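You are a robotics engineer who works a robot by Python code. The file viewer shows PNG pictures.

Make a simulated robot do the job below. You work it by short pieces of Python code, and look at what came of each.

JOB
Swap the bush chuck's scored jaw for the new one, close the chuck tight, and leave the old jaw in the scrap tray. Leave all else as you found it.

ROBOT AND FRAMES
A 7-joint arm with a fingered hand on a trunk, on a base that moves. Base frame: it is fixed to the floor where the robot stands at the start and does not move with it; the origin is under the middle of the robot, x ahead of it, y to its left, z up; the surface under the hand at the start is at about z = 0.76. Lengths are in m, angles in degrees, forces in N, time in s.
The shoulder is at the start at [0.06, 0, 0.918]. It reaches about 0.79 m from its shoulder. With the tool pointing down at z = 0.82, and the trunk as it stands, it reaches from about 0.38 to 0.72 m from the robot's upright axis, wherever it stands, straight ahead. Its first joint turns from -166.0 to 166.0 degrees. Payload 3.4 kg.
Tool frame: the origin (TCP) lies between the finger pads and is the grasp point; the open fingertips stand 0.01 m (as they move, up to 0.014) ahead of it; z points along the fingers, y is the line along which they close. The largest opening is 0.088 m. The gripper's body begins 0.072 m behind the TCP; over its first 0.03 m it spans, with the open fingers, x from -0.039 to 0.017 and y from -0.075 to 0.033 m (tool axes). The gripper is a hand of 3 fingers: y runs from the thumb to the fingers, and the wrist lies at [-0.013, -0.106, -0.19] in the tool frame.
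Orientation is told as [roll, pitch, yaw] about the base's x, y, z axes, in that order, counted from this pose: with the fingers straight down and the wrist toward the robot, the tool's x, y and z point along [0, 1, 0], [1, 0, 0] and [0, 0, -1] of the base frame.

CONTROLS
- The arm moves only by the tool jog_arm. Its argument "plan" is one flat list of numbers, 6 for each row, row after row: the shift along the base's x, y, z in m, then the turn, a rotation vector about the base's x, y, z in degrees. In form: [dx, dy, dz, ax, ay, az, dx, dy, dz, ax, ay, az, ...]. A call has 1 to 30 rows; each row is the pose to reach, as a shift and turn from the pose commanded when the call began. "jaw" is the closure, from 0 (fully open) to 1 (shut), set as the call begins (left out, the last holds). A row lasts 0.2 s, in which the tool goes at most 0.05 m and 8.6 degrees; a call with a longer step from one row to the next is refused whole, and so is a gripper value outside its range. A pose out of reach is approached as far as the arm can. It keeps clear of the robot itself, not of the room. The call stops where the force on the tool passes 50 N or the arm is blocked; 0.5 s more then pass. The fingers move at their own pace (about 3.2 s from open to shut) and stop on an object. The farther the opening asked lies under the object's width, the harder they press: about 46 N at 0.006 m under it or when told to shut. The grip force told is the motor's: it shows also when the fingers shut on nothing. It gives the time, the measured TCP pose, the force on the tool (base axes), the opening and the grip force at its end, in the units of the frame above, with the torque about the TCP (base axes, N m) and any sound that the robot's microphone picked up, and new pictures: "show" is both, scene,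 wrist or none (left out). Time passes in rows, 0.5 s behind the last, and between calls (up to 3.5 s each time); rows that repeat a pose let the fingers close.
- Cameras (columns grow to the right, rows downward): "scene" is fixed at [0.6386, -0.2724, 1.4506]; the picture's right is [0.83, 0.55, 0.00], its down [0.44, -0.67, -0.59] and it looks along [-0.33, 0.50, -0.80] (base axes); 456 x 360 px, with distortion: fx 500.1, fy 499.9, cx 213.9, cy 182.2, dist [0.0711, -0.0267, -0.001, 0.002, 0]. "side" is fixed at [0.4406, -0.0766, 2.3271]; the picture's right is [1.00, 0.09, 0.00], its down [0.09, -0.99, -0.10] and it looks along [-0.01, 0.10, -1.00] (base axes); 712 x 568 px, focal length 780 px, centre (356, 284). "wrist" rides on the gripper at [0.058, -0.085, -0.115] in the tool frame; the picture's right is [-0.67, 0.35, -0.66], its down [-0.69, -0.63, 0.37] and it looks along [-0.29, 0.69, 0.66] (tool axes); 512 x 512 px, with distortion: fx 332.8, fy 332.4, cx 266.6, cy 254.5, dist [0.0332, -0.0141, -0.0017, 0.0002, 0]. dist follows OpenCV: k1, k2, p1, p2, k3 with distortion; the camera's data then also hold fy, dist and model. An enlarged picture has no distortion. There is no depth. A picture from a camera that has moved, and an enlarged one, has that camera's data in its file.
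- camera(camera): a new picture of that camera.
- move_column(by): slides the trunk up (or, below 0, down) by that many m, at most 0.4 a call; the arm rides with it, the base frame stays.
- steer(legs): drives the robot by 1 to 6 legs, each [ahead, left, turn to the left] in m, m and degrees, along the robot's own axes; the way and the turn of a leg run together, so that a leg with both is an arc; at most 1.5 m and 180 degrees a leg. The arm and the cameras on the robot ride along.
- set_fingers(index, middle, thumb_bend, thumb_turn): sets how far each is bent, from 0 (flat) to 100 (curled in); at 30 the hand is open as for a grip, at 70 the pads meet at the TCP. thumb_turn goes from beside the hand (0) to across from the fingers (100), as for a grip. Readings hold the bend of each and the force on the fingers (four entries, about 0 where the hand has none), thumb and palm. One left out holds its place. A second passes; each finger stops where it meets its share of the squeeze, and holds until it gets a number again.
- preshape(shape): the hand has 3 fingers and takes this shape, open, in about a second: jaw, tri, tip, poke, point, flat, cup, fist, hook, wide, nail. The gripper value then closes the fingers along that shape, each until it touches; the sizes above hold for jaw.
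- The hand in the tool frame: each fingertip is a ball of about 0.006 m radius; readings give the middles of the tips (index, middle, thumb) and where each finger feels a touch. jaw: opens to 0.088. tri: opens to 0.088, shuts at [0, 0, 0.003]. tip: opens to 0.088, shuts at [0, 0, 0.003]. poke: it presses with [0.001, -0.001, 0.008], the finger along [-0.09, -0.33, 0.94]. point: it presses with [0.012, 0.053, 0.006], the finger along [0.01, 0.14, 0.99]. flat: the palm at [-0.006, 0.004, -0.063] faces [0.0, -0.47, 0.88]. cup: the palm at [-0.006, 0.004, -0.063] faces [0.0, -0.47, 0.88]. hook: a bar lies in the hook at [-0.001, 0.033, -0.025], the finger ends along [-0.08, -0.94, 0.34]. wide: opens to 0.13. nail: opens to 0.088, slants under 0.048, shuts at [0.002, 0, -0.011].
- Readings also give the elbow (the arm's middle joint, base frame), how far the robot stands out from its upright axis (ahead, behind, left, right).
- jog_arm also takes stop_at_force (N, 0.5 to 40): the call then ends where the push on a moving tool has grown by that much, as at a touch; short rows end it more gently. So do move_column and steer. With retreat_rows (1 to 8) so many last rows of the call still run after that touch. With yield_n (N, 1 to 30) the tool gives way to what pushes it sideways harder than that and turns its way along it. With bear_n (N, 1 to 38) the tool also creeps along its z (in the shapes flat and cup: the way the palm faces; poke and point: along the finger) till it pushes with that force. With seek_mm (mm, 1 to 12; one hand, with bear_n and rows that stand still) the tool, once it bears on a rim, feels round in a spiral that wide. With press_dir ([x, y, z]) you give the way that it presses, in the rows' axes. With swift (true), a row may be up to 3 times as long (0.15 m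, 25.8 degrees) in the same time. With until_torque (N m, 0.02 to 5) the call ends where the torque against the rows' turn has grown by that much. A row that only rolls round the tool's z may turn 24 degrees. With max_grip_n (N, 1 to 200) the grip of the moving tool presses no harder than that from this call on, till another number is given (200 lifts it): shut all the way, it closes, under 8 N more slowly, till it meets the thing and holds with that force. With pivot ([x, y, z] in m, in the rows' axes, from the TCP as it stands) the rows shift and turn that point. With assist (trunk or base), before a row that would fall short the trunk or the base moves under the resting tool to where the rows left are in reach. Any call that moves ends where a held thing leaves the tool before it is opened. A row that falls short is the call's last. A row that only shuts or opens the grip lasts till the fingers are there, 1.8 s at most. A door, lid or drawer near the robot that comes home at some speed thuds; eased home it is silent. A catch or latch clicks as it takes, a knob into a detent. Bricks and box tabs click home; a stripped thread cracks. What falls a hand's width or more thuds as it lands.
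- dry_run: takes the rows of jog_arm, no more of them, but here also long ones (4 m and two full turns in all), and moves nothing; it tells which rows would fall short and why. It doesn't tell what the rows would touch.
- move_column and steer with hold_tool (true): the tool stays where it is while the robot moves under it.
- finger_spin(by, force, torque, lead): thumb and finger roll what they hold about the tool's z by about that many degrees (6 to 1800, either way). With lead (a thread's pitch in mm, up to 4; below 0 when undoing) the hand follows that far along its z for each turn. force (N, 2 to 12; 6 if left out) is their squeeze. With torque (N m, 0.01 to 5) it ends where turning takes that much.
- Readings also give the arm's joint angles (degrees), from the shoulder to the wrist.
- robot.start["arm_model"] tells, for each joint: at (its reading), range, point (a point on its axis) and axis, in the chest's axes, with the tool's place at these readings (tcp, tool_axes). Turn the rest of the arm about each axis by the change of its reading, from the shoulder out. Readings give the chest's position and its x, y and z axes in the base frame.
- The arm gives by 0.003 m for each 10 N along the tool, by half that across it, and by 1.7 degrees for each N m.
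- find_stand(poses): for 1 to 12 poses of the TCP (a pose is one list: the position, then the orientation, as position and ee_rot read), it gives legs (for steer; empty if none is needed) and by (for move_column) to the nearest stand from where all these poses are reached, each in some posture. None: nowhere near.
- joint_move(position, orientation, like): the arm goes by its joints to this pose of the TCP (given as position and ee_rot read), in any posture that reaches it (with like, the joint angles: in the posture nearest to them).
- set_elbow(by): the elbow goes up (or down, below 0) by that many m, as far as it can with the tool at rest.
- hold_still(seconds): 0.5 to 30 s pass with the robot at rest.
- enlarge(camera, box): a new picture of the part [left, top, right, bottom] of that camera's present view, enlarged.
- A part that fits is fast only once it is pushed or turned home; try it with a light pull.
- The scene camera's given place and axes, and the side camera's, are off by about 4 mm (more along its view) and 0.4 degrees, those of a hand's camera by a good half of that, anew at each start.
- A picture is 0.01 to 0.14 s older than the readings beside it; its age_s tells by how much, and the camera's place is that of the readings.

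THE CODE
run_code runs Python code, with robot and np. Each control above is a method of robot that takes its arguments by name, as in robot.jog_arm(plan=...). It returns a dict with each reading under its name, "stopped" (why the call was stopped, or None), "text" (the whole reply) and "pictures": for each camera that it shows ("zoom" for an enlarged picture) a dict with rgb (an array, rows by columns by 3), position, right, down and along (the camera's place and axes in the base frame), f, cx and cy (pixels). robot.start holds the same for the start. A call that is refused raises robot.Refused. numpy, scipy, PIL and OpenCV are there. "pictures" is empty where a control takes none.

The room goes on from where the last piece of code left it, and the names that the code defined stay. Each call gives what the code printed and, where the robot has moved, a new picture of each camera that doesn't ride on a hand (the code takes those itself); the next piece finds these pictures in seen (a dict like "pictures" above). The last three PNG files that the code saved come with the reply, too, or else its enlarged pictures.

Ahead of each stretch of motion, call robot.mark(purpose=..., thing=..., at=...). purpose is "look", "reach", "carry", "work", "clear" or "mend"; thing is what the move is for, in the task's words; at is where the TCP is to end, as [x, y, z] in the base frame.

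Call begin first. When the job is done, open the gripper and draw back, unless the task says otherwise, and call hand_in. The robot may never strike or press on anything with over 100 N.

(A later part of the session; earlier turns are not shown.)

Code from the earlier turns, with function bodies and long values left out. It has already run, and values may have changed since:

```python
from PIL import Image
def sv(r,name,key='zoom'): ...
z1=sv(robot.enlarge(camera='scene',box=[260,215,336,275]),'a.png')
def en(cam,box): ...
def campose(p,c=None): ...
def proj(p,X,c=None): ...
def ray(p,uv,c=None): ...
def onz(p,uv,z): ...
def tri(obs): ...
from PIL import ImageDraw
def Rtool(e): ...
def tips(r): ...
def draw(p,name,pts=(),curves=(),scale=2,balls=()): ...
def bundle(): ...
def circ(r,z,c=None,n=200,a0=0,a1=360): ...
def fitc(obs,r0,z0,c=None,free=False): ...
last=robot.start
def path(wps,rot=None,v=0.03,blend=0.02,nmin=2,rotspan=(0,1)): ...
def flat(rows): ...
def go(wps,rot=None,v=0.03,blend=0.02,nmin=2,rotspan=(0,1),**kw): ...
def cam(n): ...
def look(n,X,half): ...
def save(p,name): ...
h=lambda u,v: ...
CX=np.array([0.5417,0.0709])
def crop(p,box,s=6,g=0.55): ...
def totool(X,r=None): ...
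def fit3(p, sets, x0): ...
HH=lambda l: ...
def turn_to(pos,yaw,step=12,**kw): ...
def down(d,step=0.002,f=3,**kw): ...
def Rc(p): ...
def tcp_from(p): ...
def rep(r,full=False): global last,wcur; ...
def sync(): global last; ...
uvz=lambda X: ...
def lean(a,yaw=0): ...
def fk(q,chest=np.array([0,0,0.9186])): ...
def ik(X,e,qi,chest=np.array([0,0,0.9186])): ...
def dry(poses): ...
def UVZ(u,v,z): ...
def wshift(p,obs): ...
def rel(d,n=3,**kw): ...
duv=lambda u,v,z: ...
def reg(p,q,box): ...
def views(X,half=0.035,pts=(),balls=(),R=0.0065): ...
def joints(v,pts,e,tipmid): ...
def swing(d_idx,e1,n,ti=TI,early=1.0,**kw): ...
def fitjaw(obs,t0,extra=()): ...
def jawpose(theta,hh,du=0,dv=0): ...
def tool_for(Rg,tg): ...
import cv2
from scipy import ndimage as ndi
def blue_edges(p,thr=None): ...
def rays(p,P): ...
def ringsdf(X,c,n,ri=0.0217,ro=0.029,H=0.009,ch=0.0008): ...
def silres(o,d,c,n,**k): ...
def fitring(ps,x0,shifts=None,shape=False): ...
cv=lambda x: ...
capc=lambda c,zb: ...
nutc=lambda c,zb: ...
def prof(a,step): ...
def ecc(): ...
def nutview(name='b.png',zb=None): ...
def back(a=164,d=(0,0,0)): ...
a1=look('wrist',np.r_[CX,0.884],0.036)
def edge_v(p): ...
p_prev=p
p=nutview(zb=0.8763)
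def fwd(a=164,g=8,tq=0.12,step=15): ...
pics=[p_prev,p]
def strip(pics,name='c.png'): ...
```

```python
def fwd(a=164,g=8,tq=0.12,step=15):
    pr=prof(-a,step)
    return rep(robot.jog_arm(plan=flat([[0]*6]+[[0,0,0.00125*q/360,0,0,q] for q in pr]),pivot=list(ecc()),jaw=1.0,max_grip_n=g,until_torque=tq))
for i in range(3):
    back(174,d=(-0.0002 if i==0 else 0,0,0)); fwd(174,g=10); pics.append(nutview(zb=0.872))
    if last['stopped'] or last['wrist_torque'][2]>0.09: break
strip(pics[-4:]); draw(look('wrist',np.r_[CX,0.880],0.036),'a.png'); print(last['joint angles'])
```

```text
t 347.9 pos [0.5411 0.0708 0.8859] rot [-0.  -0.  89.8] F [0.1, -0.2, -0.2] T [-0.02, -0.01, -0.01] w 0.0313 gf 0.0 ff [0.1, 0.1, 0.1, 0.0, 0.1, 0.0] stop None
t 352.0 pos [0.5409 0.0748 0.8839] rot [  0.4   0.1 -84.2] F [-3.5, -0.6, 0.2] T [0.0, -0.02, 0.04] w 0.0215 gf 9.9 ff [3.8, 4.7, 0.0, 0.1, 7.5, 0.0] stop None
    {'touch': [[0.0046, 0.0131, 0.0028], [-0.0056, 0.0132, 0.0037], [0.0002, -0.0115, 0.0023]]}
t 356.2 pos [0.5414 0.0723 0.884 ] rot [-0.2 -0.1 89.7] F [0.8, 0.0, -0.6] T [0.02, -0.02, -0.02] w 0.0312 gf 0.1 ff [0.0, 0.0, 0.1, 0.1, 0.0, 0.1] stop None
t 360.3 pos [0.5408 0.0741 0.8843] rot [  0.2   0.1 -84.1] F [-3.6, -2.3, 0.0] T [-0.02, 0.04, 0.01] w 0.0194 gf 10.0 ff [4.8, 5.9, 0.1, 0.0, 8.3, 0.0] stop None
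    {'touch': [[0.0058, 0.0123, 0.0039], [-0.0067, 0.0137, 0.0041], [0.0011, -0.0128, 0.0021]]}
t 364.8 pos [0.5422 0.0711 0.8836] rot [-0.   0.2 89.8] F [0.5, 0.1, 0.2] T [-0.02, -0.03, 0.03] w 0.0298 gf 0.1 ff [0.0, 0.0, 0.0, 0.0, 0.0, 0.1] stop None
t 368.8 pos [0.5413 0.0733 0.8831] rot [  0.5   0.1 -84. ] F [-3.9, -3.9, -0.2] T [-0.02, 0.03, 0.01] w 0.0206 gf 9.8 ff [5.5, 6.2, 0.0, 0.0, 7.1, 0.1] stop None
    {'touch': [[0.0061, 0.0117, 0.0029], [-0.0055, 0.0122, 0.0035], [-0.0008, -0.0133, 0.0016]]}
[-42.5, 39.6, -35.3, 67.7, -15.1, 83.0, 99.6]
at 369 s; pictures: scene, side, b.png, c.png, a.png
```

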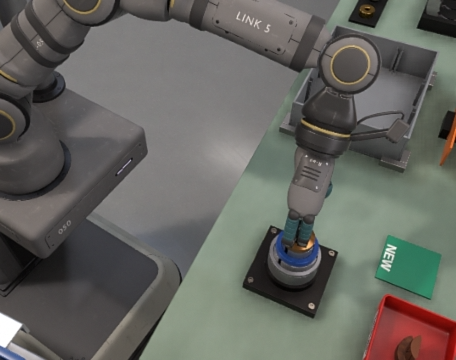

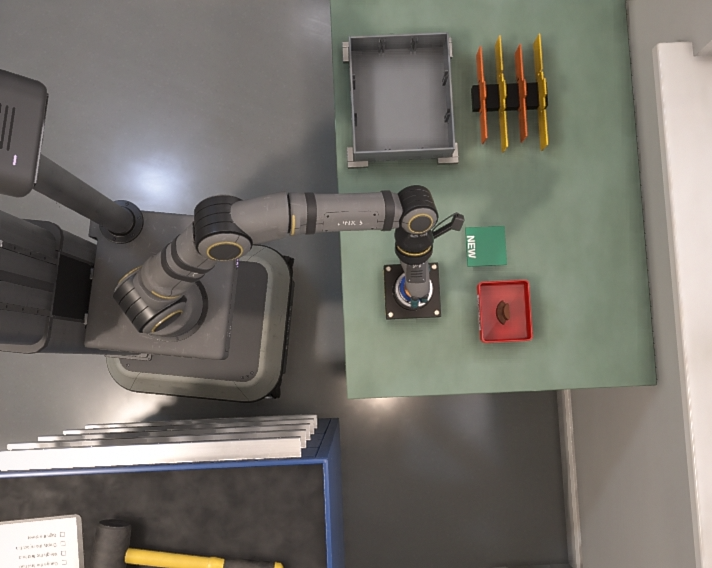

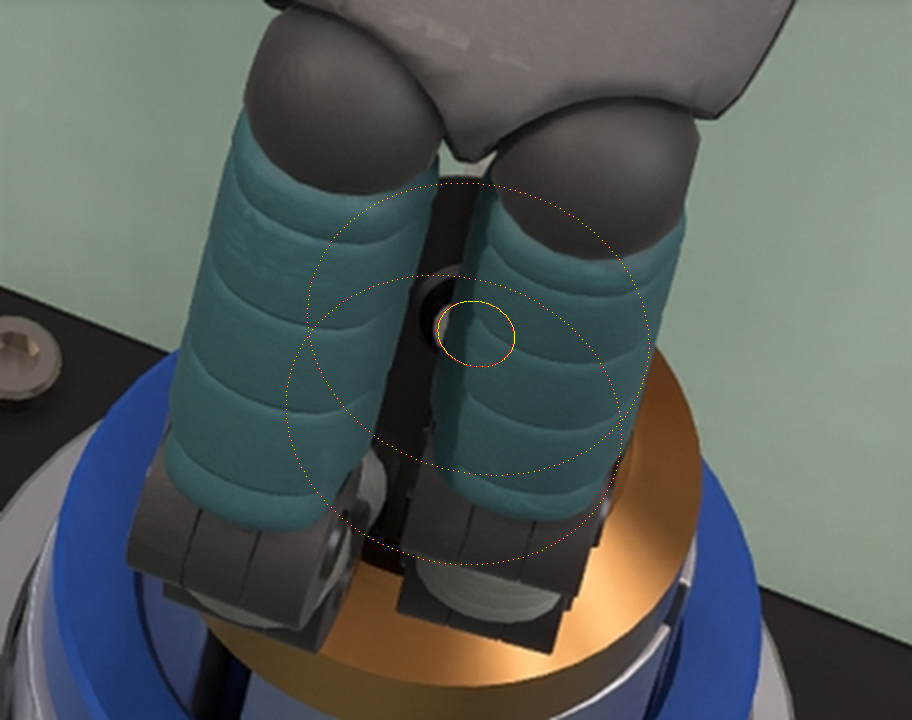

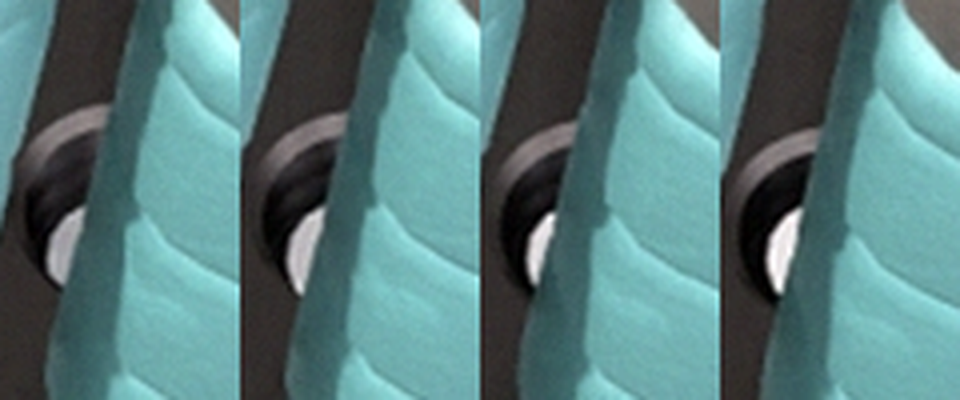

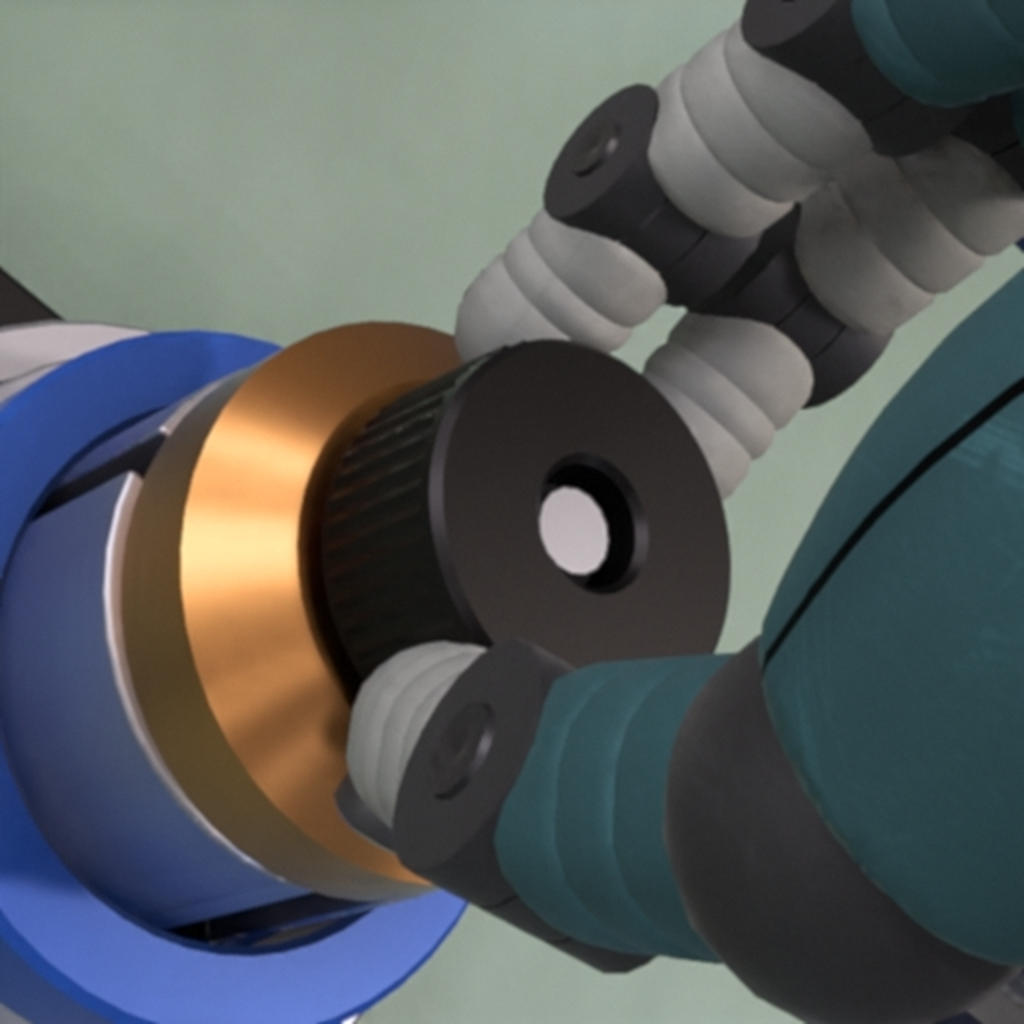

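```python
for i in range(2):
    back(174,d=(-0.0003,-0.0004,0.0003) if i==0 else (0,0,0.0003)); fwd(174,g=13,tq=0.14,step=12); pics.append(nutview(zb=0.872))
    if last['stopped'] or last['wrist_torque'][2]>0.09: break
strip(pics[-4:]); draw(look('wrist',np.r_[CX,0.880],0.036),'a.png'); print(last['text'])
```

```text
t 373.3 pos [0.5415 0.071  0.883 ] rot [-0.1  0.2 89.9] F [0.2, -0.3, 0.2] T [-0.01, 0.01, -0.03] w 0.0299 gf 0.0 ff [0.0, 0.0, 0.0, 0.0, 0.1, 0.1] stop None
t 378.0 pos [0.541  0.0734 0.8839] rot [  0.2  -0.2 -84.1] F [-2.3, -2.3, -0.7] T [-0.06, 0.03, 0.05] w 0.0181 gf 13.3 ff [7.3, 6.0, 0.0, 0.0, 11.0, 0.0] stop None
    {'touch': [[0.005, 0.0125, 0.0035], [-0.0069, 0.0117, 0.0039], [-0.0012, -0.0135, 0.0023]]}
t 382.2 pos [0.5407 0.071  0.8837] rot [-0.2  0.2 89.9] F [-0.1, -0.1, 0.4] T [0.04, 0.01, -0.01] w 0.032 gf 0.1 ff [0.0, 0.0, 0.0, 0.0, 0.0, 0.0] stop None
t 387.0 pos [0.5409 0.0746 0.884 ] rot [  0.   -0.1 -84.1] F [-3.0, -0.7, 3.2] T [0.01, 0.0, 0.03] w 0.0211 gf 13.3 ff [5.2, 6.8, 0.1, 0.1, 11.9, 0.0] stop None
    {'touch': [[0.0054, 0.0132, 0.0035], [-0.0066, 0.0134, 0.0034], [-0.0005, -0.0125, 0.0016]]}
t: 387.0
position: [0.5404, 0.0741, 0.883]
ee_rot: [0.0, -0.1, -84.1]
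contact_force: [-3.0, -0.7, 3.2]
wrist_torque: [0.01, 0.0, 0.03]
grip_width: 0.0211
finger_force: 13.3
shape: tri
bend: [61.0, 61.0, 61.0, 100.0]
finger forces: [5.2, 6.8, 0.1, 0.1, 11.9, 0.0]
fingertips: [[0.0069, 0.0174, 0.0031], [-0.0085, 0.0165, 0.0029], [-0.0009, -0.0162, 0.0022]]
touch: [[0.0054, 0.0132, 0.0035], [-0.0066, 0.0134, 0.0034], [-0.0005, -0.0125, 0.0016]]
joint angles: [-42.0, 39.9, -34.6, 67.0, -15.5, 83.7, 99.6]
elbow: [0.2136, 0.1132, 1.1025]
joints allow a turn about the tool's z of: [30.0, -200.0]
trunk travel left (down, up): [-0.391, 0.199]
robot x, y, heading: [-0.0037, 0.0031, 0.1]
stands out: [0.607, 0.245, 0.237, 0.237]
chest position: [-0.0008, 0.0, 0.9182]
chest axes: [[1.0, 0.0, 0.0004], [0.0, 1.0, -0.0009], [-0.0004, 0.0009, 1.0]]
at 387 s; pictures: scene, side, b.png, c.png, a.png
```

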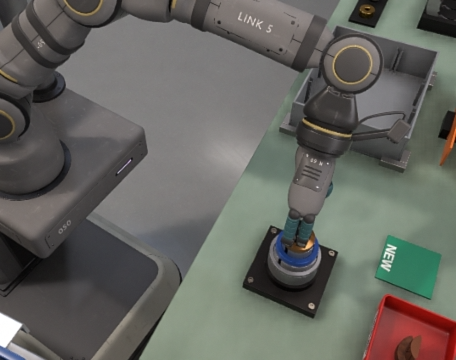

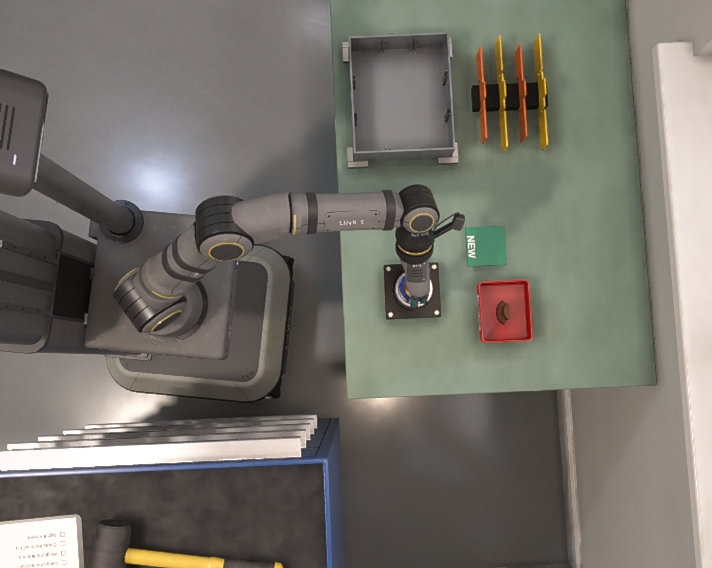

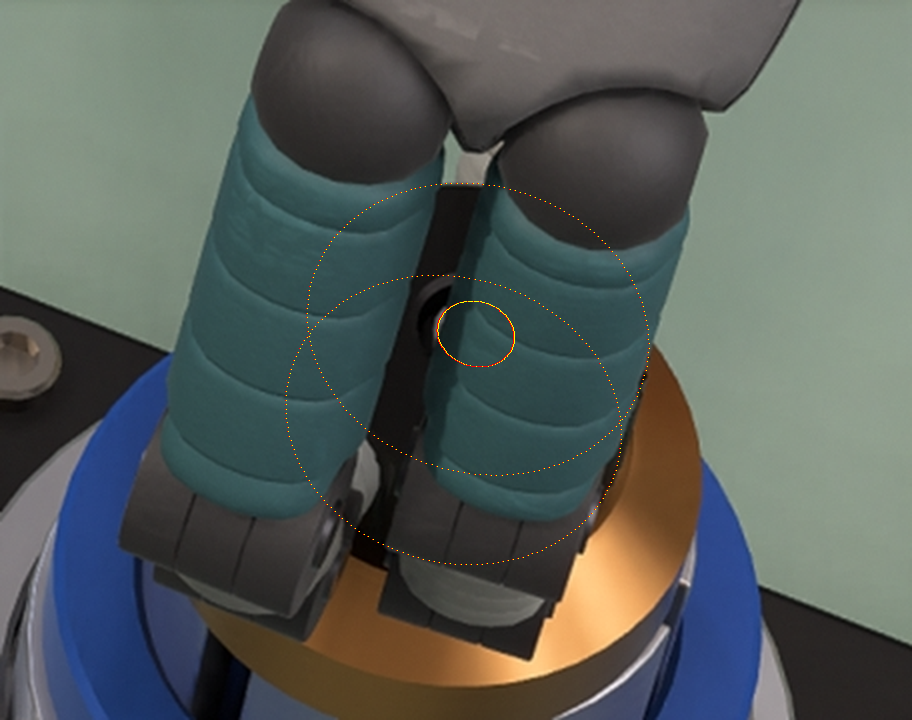

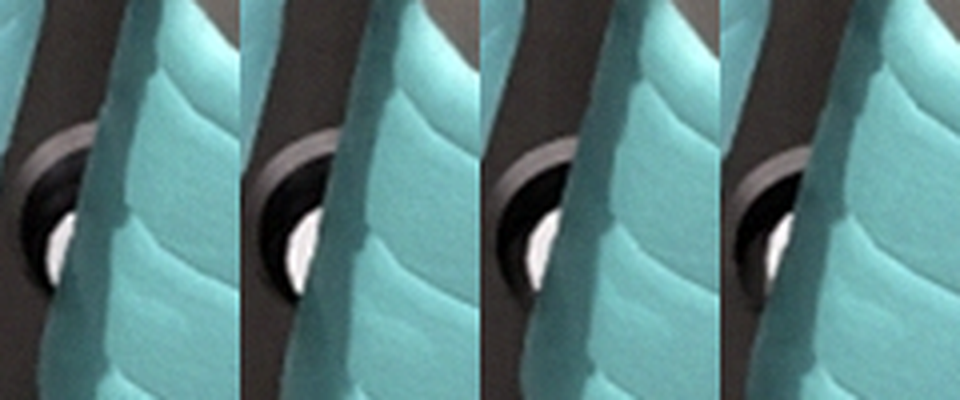

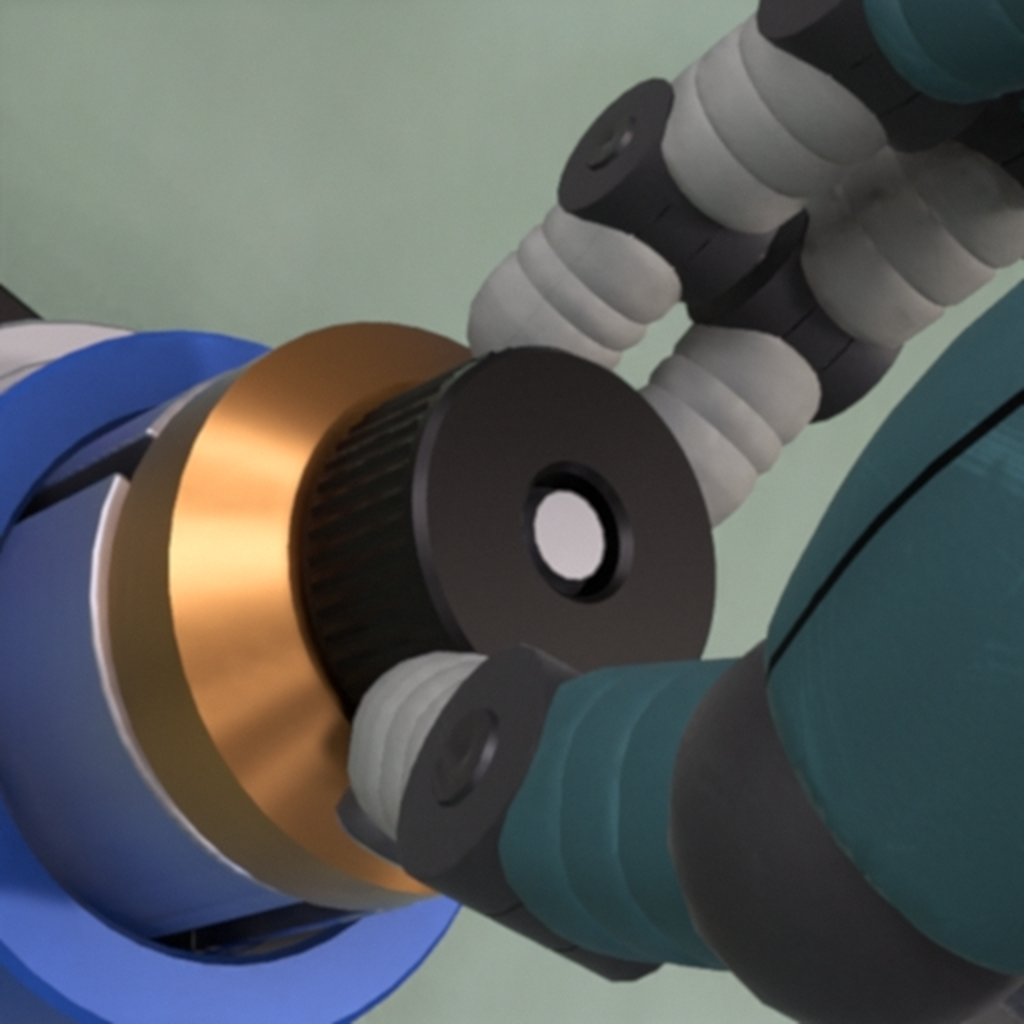

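```python
back(174,d=(-0.0002,-0.0002,0.0)); fwd(174,g=16,tq=0.16,step=8); pics.append(nutview(zb=0.872))
draw(look('wrist',np.r_[CX,0.880],0.036),'a.png'); print(last['text'])
```

```text
t 391.1 pos [0.5419 0.0712 0.8825] rot [-0.1  0.2 90. ] F [0.4, -0.4, -0.3] T [-0.03, 0.01, 0.0] w 0.0304 gf 0.0 ff [0.0, 0.0, 0.0, 0.1, 0.0, 0.1] stop None
t 394.8 pos [0.5395 0.0721 0.8827] rot [ 0.1  0.1 19.9] F [-1.0, 0.7, 0.0] T [0.01, -0.02, 0.12] w 0.0197 gf 16.1 ff [9.2, 7.3, 0.0, 0.0, 14.6, 0.0] stop stopped in row 11: the torque grew by the amount asked; the commanded pose is now the measured one
    {'touch': [[0.0064, 0.0128, 0.003], [-0.0053, 0.0128, 0.0028], [-0.002, -0.0121, 0.0021]]}
t: 394.8
position: [0.5396, 0.0728, 0.8829]
ee_rot: [0.2, 0.1, 19.9]
contact_force: [-1.0, 0.7, 0.0]
wrist_torque: [0.01, -0.02, 0.12]
grip_width: 0.0197
finger_force: 16.1
shape: tri
bend: [62.0, 61.0, 61.0, 100.0]
finger forces: [9.2, 7.3, 0.0, 0.0, 14.6, 0.0]
fingertips: [[0.0084, 0.0159, 0.0028], [-0.0068, 0.0158, 0.0035], [-0.0019, -0.0158, 0.0023]]
touch: [[0.0064, 0.0128, 0.003], [-0.0053, 0.0128, 0.0028], [-0.002, -0.0121, 0.0021]]
joint angles: [-7.8, 12.1, -4.8, 101.7, 20.9, 32.2, -30.8]
elbow: [0.1492, 0.0083, 1.1683]
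joints allow a turn about the tool's z of: [130.0, -100.0]
trunk travel left (down, up): [-0.391, 0.199]
robot x, y, heading: [-0.0037, 0.0031, 0.1]
stands out: [0.59, 0.245, 0.237, 0.237]
chest position: [-0.0008, -0.0002, 0.9182]
chest axes: [[1.0, 0.0, 0.0004], [0.0, 1.0, -0.0007], [-0.0004, 0.0007, 1.0]]
stopped in row 11: the torque grew by the amount asked; the commanded pose is now the measured one
at 395 s; pictures: scene, side, b.png, a.png
```

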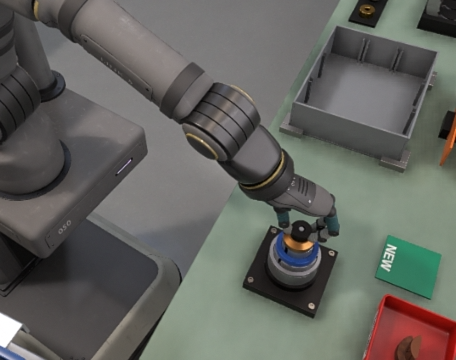

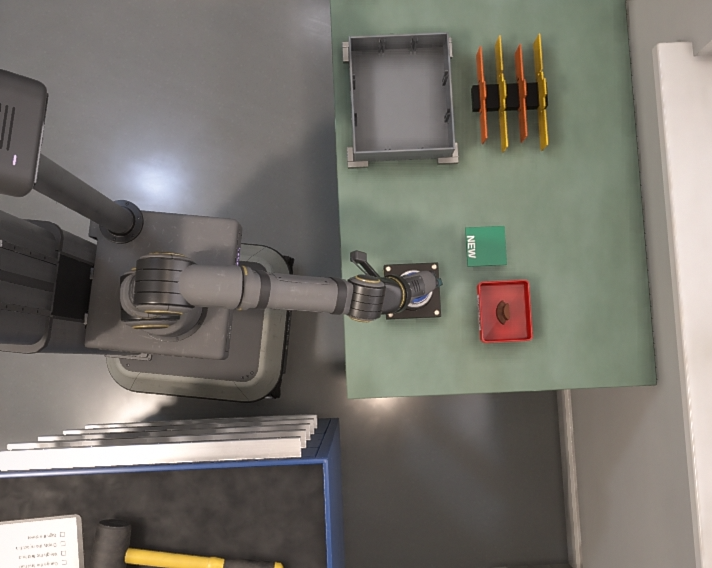

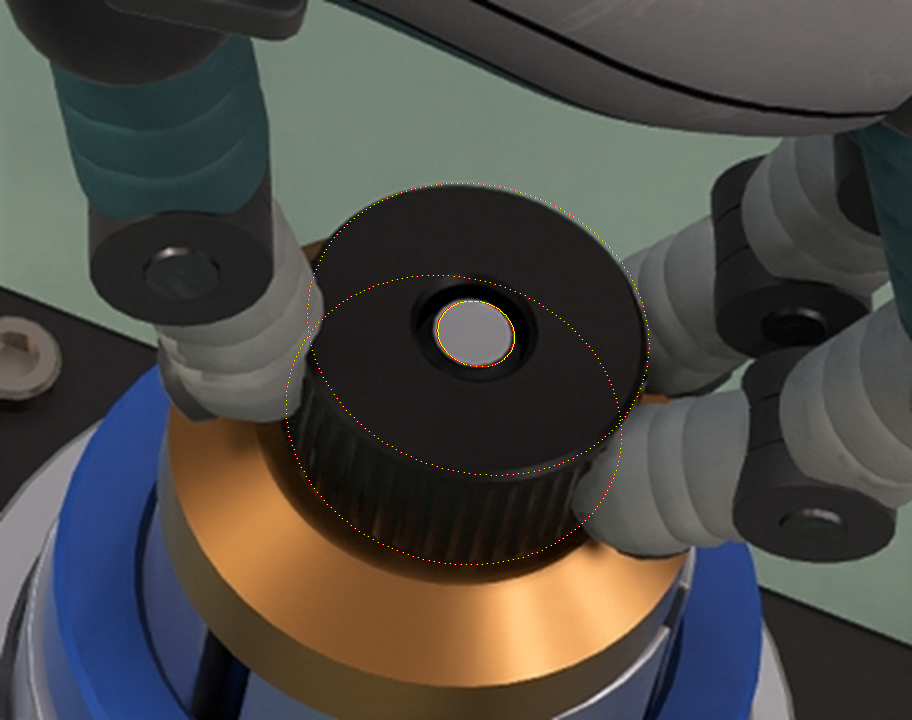

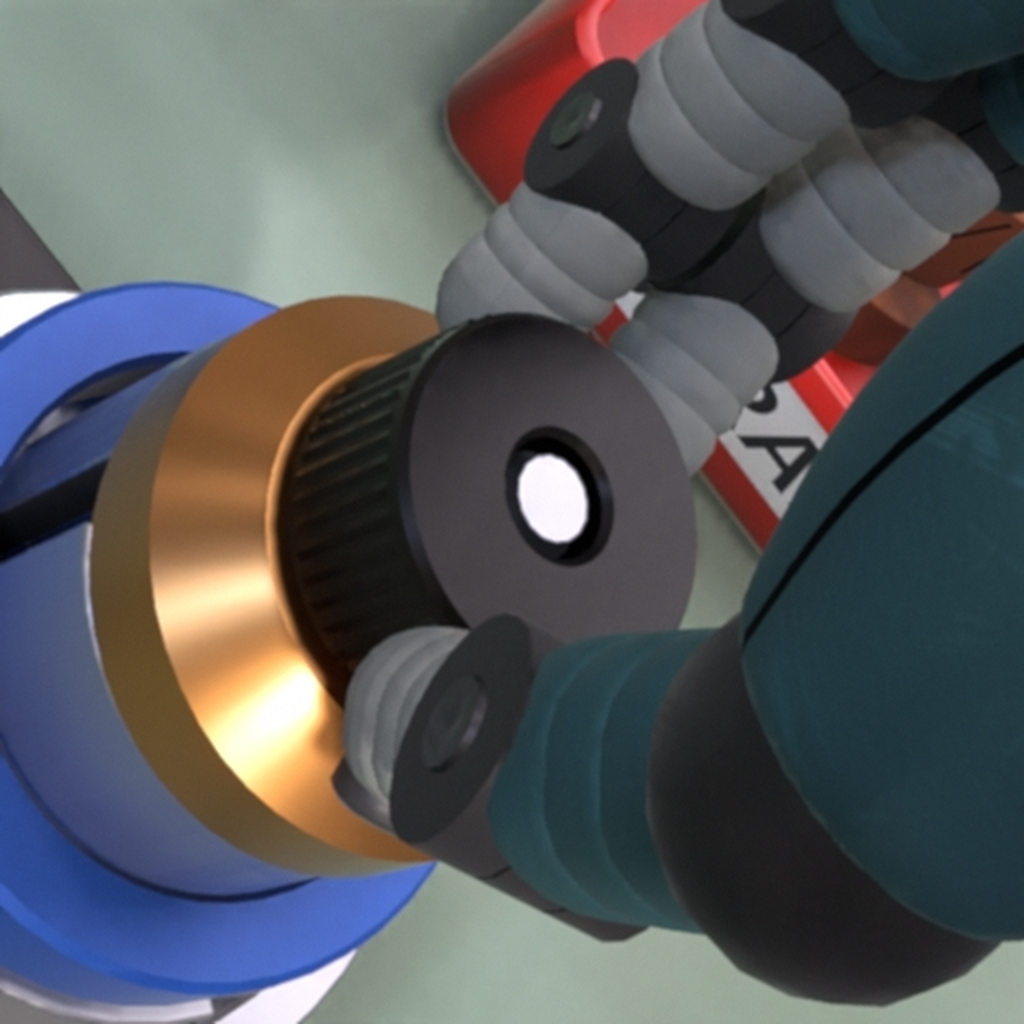

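```python
k0=look('scene',np.r_[CX,0.879],0.02)
rep(robot.jog_arm(plan=flat([[0]*6]+[[0,0,0,0,0,-3*(i+1)] for i in range(15)]),pivot=list(ecc()),jaw=1.0,max_grip_n=24,until_torque=0.22),full=True)
k1=look('scene',np.r_[CX,0.879],0.02)
br=lambda q:np.clip(q['rgb'].astype(float)*2.5,0,255).astype(np.uint8)
Image.fromarray(np.hstack([br(k0),br(k1)])).save('c.png'); draw(look('wrist',np.r_[CX,0.880],0.036),'a.png')
```

```text
t: 399.0
position: [0.5389, 0.0745, 0.8817]
ee_rot: [0.1, -0.2, -7.0]
contact_force: [-0.3, -0.3, 0.3]
wrist_torque: [0.0, 0.01, 0.32]
grip_width: 0.0171
finger_force: 23.7
shape: tri
bend: [63.0, 61.0, 61.0, 100.0]
finger forces: [15.6, 11.9, 0.1, 0.1, 25.1, 0.1]
fingertips: [[0.0089, 0.0137, 0.0024], [-0.0095, 0.0158, 0.0033], [-0.0019, -0.0158, 0.0023]]
touch: [[0.0054, 0.0121, 0.0035], [-0.0088, 0.0127, 0.003], [-0.0012, -0.0118, 0.0021]]
joint angles: [-27.7, 11.4, -18.3, 103.4, -13.9, 30.9, 27.7]
elbow: [0.1396, 0.0287, 1.1691]
joints allow a turn about the tool's z of: [110.0, -130.0]
trunk travel left (down, up): [-0.391, 0.199]
robot x, y, heading: [-0.0037, 0.0031, 0.1]
stands out: [0.587, 0.245, 0.237, 0.237]
chest position: [-0.0008, -0.0002, 0.9182]
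chest axes: [[1.0, -0.0001, 0.0004], [0.0001, 1.0, -0.0007], [-0.0004, 0.0007, 1.0]]
stopped in row 12: the torque grew by the amount asked; the commanded pose is now the measured one
steady [0.539  0.0743 0.8811] [ 0.05 -0.18 -7.11]
at 399 s; pictures: scene, side, c.png, a.png
```

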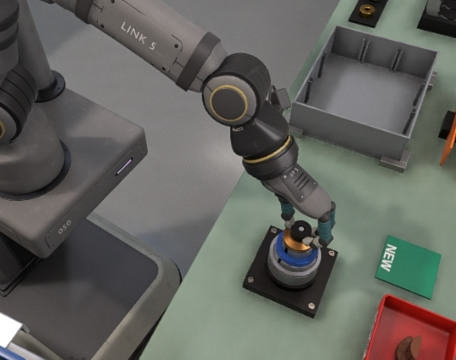

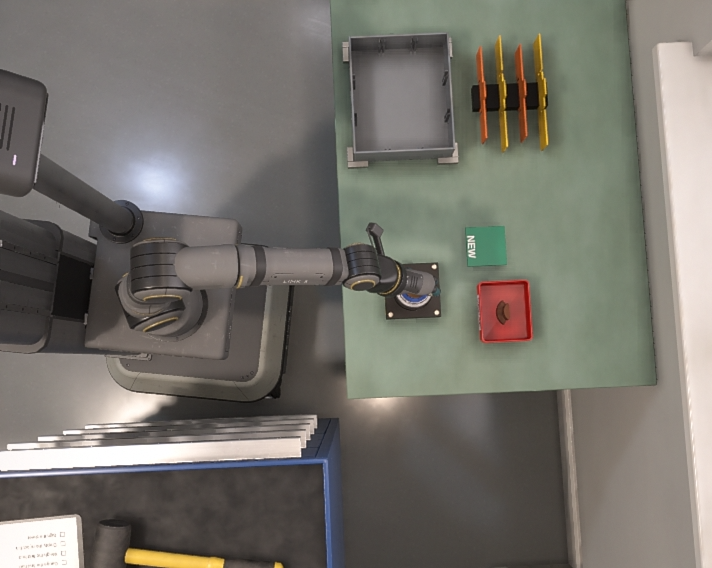

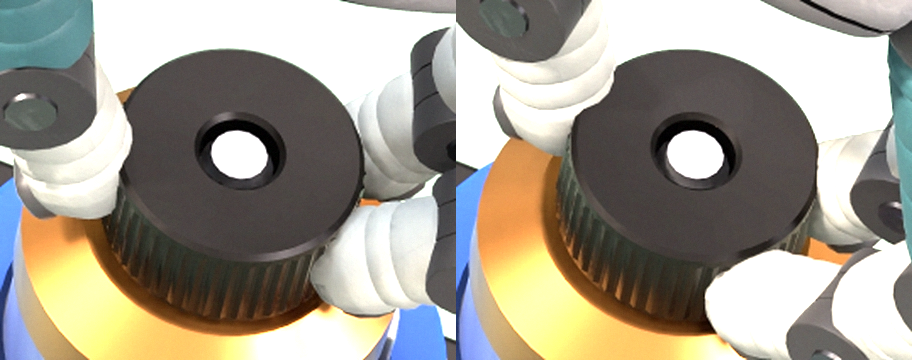

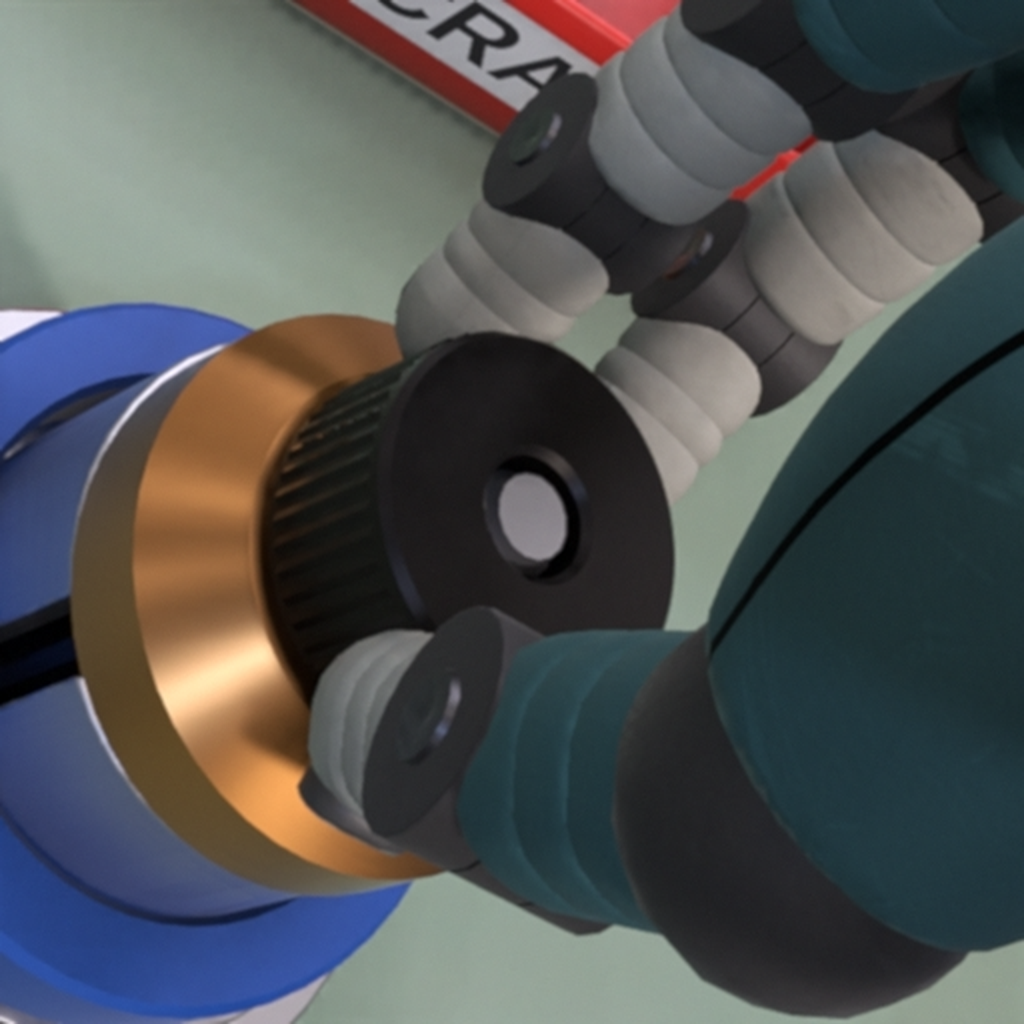

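```python
def walk(name,o,d=0):
    if isinstance(o,dict) and 'rgb' in o: yield name,o
    elif d<3 and isinstance(o,dict):
        for k,v in o.items(): yield from walk(f'{name}[{k!r}]',v,d+1)
    elif d<3 and isinstance(o,(list,tuple)) and len(o)<40:
        for k,v in enumerate(o): yield from walk(f'{name}[{k}]',v,d+1)
seenid=set(); allp=[]
for n_,o_ in list(globals().items()):
    if n_.startswith('_') or n_ in('allp',): continue
    for nm,q in walk(n_,o_):
        if id(q) in seenid: continue
        seenid.add(id(q)); allp.append((nm,q))
sc=[(nm,q) for nm,q in allp if abs(q['position'][2]-1.45)<0.02 and q['f']>900]
print([(nm,round(q['f'])) for nm,q in sc]); print(list(sc[0][1].keys()))
W=228;Hh_=180; n=len(sc); cols=6; sheet=Image.new('RGB',(W*cols,Hh_*((n+cols-1)//cols)))
for i,(nm,q) in enumerate(sc):
    im=Image.fromarray(q['rgb']).resize((W,Hh_)); ImageDraw.Draw(im).text((3,3),nm,fill=(255,255,0)); sheet.paste(im,(W*(i%cols),Hh_*(i//cols)))
sheet.save('c.png')
```

```text
[('z1', 3002), ('z2', 3006), ('z3', 2267), ('A', 1805), ('C', 2267), ('p', 4190), ('H1', 1902), ('known[5][0]', 2650), ('sc5', 2650), ('sc6', 2650), ('sc7', 2650), ('sc8', 2612), ('sc9', 3336), ('c1', 2732), ('sc10', 2687), ('sc11', 2687), ('sc12', 2405), ('sc13', 3054), ('sc14', 2912), ('sc15', 2281), ('sc16', 2281), ('sc17', 2199), ('sc18', 3054), ('sc19', 2985), ('b', 4291), ('v1[1]', 3535), ('v2[1]', 3535), ('v3[1]', 3535), ('v4[1]', 3530), ('v5[1]', 3535), ('v6[1]', 3535), ('v7[1]', 3535), ('v8[1]', 3535), ('v9[1]', 3535), ('v10[1]', 3535), ('v11[1]', 3535), ('v12[1]', 3535), ('v13[1]', 3535), ('v14[1]', 3535), ('v15[1]', 3535), ('v16[1]', 3535), ('v17[1]', 3535), ('v18[1]', 3535), ('v19[1]', 3535), ('v20[1]', 3535), ('v21[1]', 3530), ('sct', 2600), ('v22[1]', 2928), ('v23[1]', 2928),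 ('b2', 2928), ('v24[1]', 3049), ('v25[1]', 3107), ('v26[1]', 3107), ('v27[1]', 3107), ('sc', 3054), ('v28[1]', 2985), ('vs[1]', 3920), ('ps_[1]', 2775), ('pc1', 4627), ('pn1', 5995), ('p_prev', 4190), ('pics[2]', 4190), ('pics[3]', 4190), ('pics[4]', 4190), ('pics[5]', 4190), ('pics[6]', 4190), ('pics[7]', 4190), ('pics[8]', 4190), ('pics[9]', 4190), ('k0', 6012), ('k1', 6012)]
['position', 'right', 'down', 'along', 'f', 'cx', 'cy', 'age_s', 'rgb', 'cam']
at 399 s; pictures: none, as the robot has not moved
```

```python
sheet=Image.new('RGB',(456*3,360*2))
for i,(nm,q) in enumerate([s for s in sc if s[0] in('z1','z2','z3','A','C','H1')]):
    im=Image.fromarray(q['rgb']); ImageDraw.Draw(im).text((3,3),nm,fill=(255,255,0)); sheet.paste(im,(456*(i%3),360*(i//3)))
sheet.save('e.png')
```

```text
at 399 s; pictures: e.png
```

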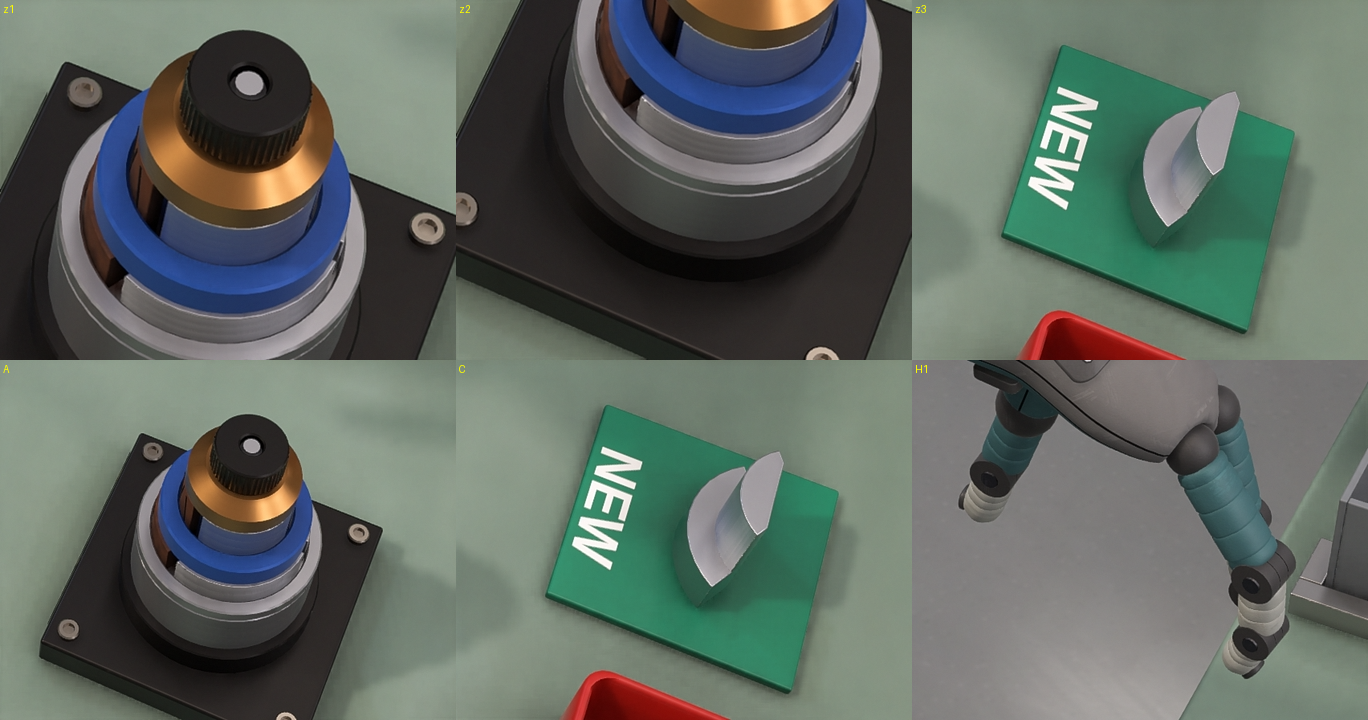

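```python
ps=cam('scene')
xc=(227.5-z1['cx'])/z1['f']; yc=(179.5-z1['cy'])/z1['f']; uc=ps['cx']+ps['f']*xc; vc=ps['cy']+ps['f']*yc
best=None
for du in (-1,0,1):
    for dv in (-1,0,1):
        l=int(round(uc-37.5))+du; t=int(round(vc-29.5))+dv; q=en('scene',[l,t,l+76,t+60]); e_=abs(q['cx']-z1['cx'])+abs(q['cy']-z1['cy'])+abs(q['f']-z1['f'])
        if best is None or e_<best[0]: best=(e_,[l,t,l+76,t+60],q)
print(best[:2]); BOX1=best[1]
def vedge(q,u0,u1,v0,v1):
    g=q['rgb'][v0:v1,u0:u1].astype(float).mean(-1); g=(g/255)**2.2; a=g[:3].mean(); b=g[-3:].mean(); return v0+((g-b)/(a-b)).sum(0).mean()
def cent(q):
    g=q['rgb'][64:102,230:268].astype(float).mean(-1); m=np.clip((g-70)/(np.median(g[15:23,15:23])*0.9-70),0,1); return ndi.center_of_mass(m)
def meas(q): return round(vedge(q,232,258,22,40),2), np.round(cent(q),2), round(vedge(q,230,250,218,236),2)
print('orig',meas(z1))
for i in range(3): q=en('scene',BOX1); print('now',meas(q))
print('px per mm',proj(dict(z1,cam='scene'),np.r_[CX,0.885])-proj(dict(z1,cam='scene'),np.r_[CX,0.886]))
Image.fromarray(np.hstack([z1['rgb'][10:250,120:370],q['rgb'][10:250,120:370]])).resize((1500,720),Image.LANCZOS).save('e.png')
```

```text
(0.0, [260, 215, 336, 275])
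orig (np.float64(30.39), array([18.79, 18.88]), np.float64(221.17))
now (np.float64(30.88), array([18.79, 18.89]), np.float64(228.77))
now (np.float64(30.86), array([18.79, 18.89]), np.float64(228.7))
now (np.float64(30.85), array([18.79, 18.89]), np.float64(228.74))
px per mm [-0.6359  2.3666]
at 399 s; pictures: e.png
```

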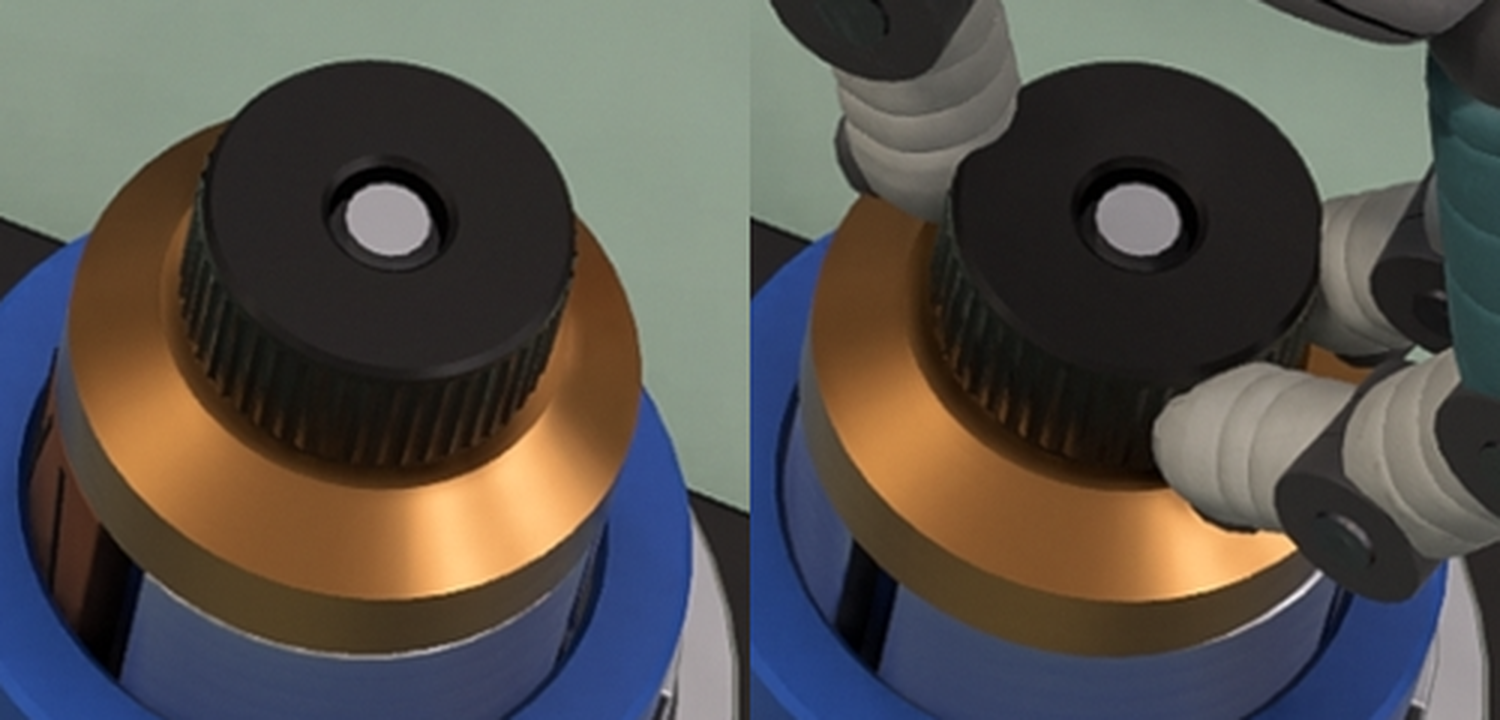

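```python
def toz1(q):
    s=z1['f']/q['f']; M=np.array([[s,0,z1['cx']-s*q['cx']],[0,s,z1['cy']-s*q['cy']]])
    return dict(rgb=cv2.warpAffine(cv2.GaussianBlur(q['rgb'],(0,0),0.3/s).astype(np.float32),M,(456,360),flags=cv2.INTER_LINEAR))
qq=en('scene',BOX1); p28=look('scene',np.r_[CX,0.880],0.028)
for nm,q in [('orig',z1),('p5',pics[5]),('p6',pics[6]),('p7',pics[7]),('p8',pics[8]),('p9',pics[9]),('now28',p28),('k0',k0),('k1',k1),('now',qq)]:
    w=toz1(q); print(nm,round(vedge(w,240,247,23,38),2),round(vedge(w,232,258,22,40),2),np.round(cent(w),2))
r=robot.hold_still(seconds=0.5) if False else None
```

```text
orig 30.03 30.39 [18.79 18.88]
p5 26.06 25.57 [18.19 14.63]
p6 26.86 27.06 [17.98 14.28]
p7 28.55 28.2 [18.08 14.42]
p8 29.76 29.55 [17.72 14.09]
p9 30.38 30.75 [18.76 19.06]
now28 30.53 30.93 [18.76 19.05]
k0 30.4 30.79 [18.99 19.08]
k1 30.52 30.93 [19.01 19.07]
now 30.51 30.87 [18.79 18.89]
at 399 s; pictures: 724_zoom.png, 726_zoom.png
```

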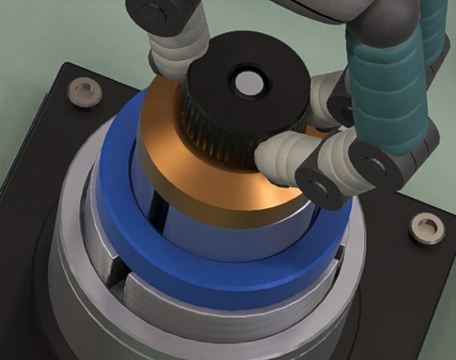

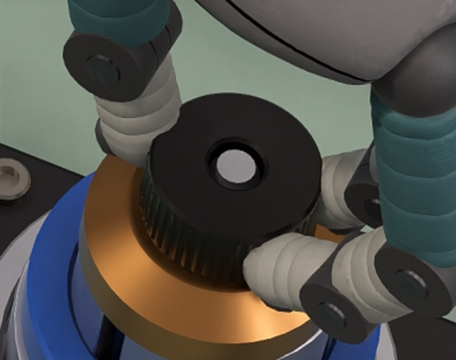

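```python
pv=Rtool(last['ee_rot'])@np.array([-0.0013,0.0008,0])
rep(robot.jog_arm(plan=flat([[0,0,0,0,0,-2.5*(i+1)] for i in range(11)]),pivot=list(pv),jaw=1.0,max_grip_n=28,until_torque=0.14),full=True)
q=en('scene',BOX1); print(round(vedge(q,240,247,23,38),2),round(vedge(q,232,258,22,40),2)); draw(q,'b.png'); draw(look('wrist',np.r_[CX,0.880],0.036),'a.png')
```

```text
t: 400.9
position: [0.5461, 0.0707, 0.8856]
ee_rot: [0.2, -0.9, -18.6]
contact_force: [9.3, 1.1, 6.0]
wrist_torque: [0.01, -0.08, -0.02]
grip_width: 0.009
finger_force: 2.9
shape: tri
bend: [62.0, 66.0, 80.0, 98.0]
finger forces: [0.1, 1.9, 0.0, 0.0, 11.2, 0.1]
fingertips: [[0.0072, 0.0112, 0.0053], [-0.0079, 0.0098, 0.0042], [0.0087, 0.0063, -0.0054]]
touch: [-, [-0.0046, 0.0064, 0.0035], [0.0051, 0.0061, 0.0]]
joint angles: [-33.6, 13.6, -22.6, 100.5, -23.5, 35.9, 47.1]
elbow: [0.1432, 0.0429, 1.1652]
joints allow a turn about the tool's z of: [100.0, -140.0]
trunk travel left (down, up): [-0.391, 0.199]
robot x, y, heading: [-0.0038, 0.0032, 0.1]
stands out: [0.587, 0.245, 0.237, 0.237]
chest position: [0.0009, 0.0021, 0.9178]
chest axes: [[1.0, 0.0005, -0.0004], [-0.0005, 1.0, -0.0009], [0.0004, 0.0009, 1.0]]
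stopped in row 5: the held thing left the tool; the commanded pose is now the measured one
steady [0.5459 0.0701 0.8851] [  0.19  -0.95 -18.63]
33.77 32.14
at 401 s; pictures: scene, side, b.png, a.png
```

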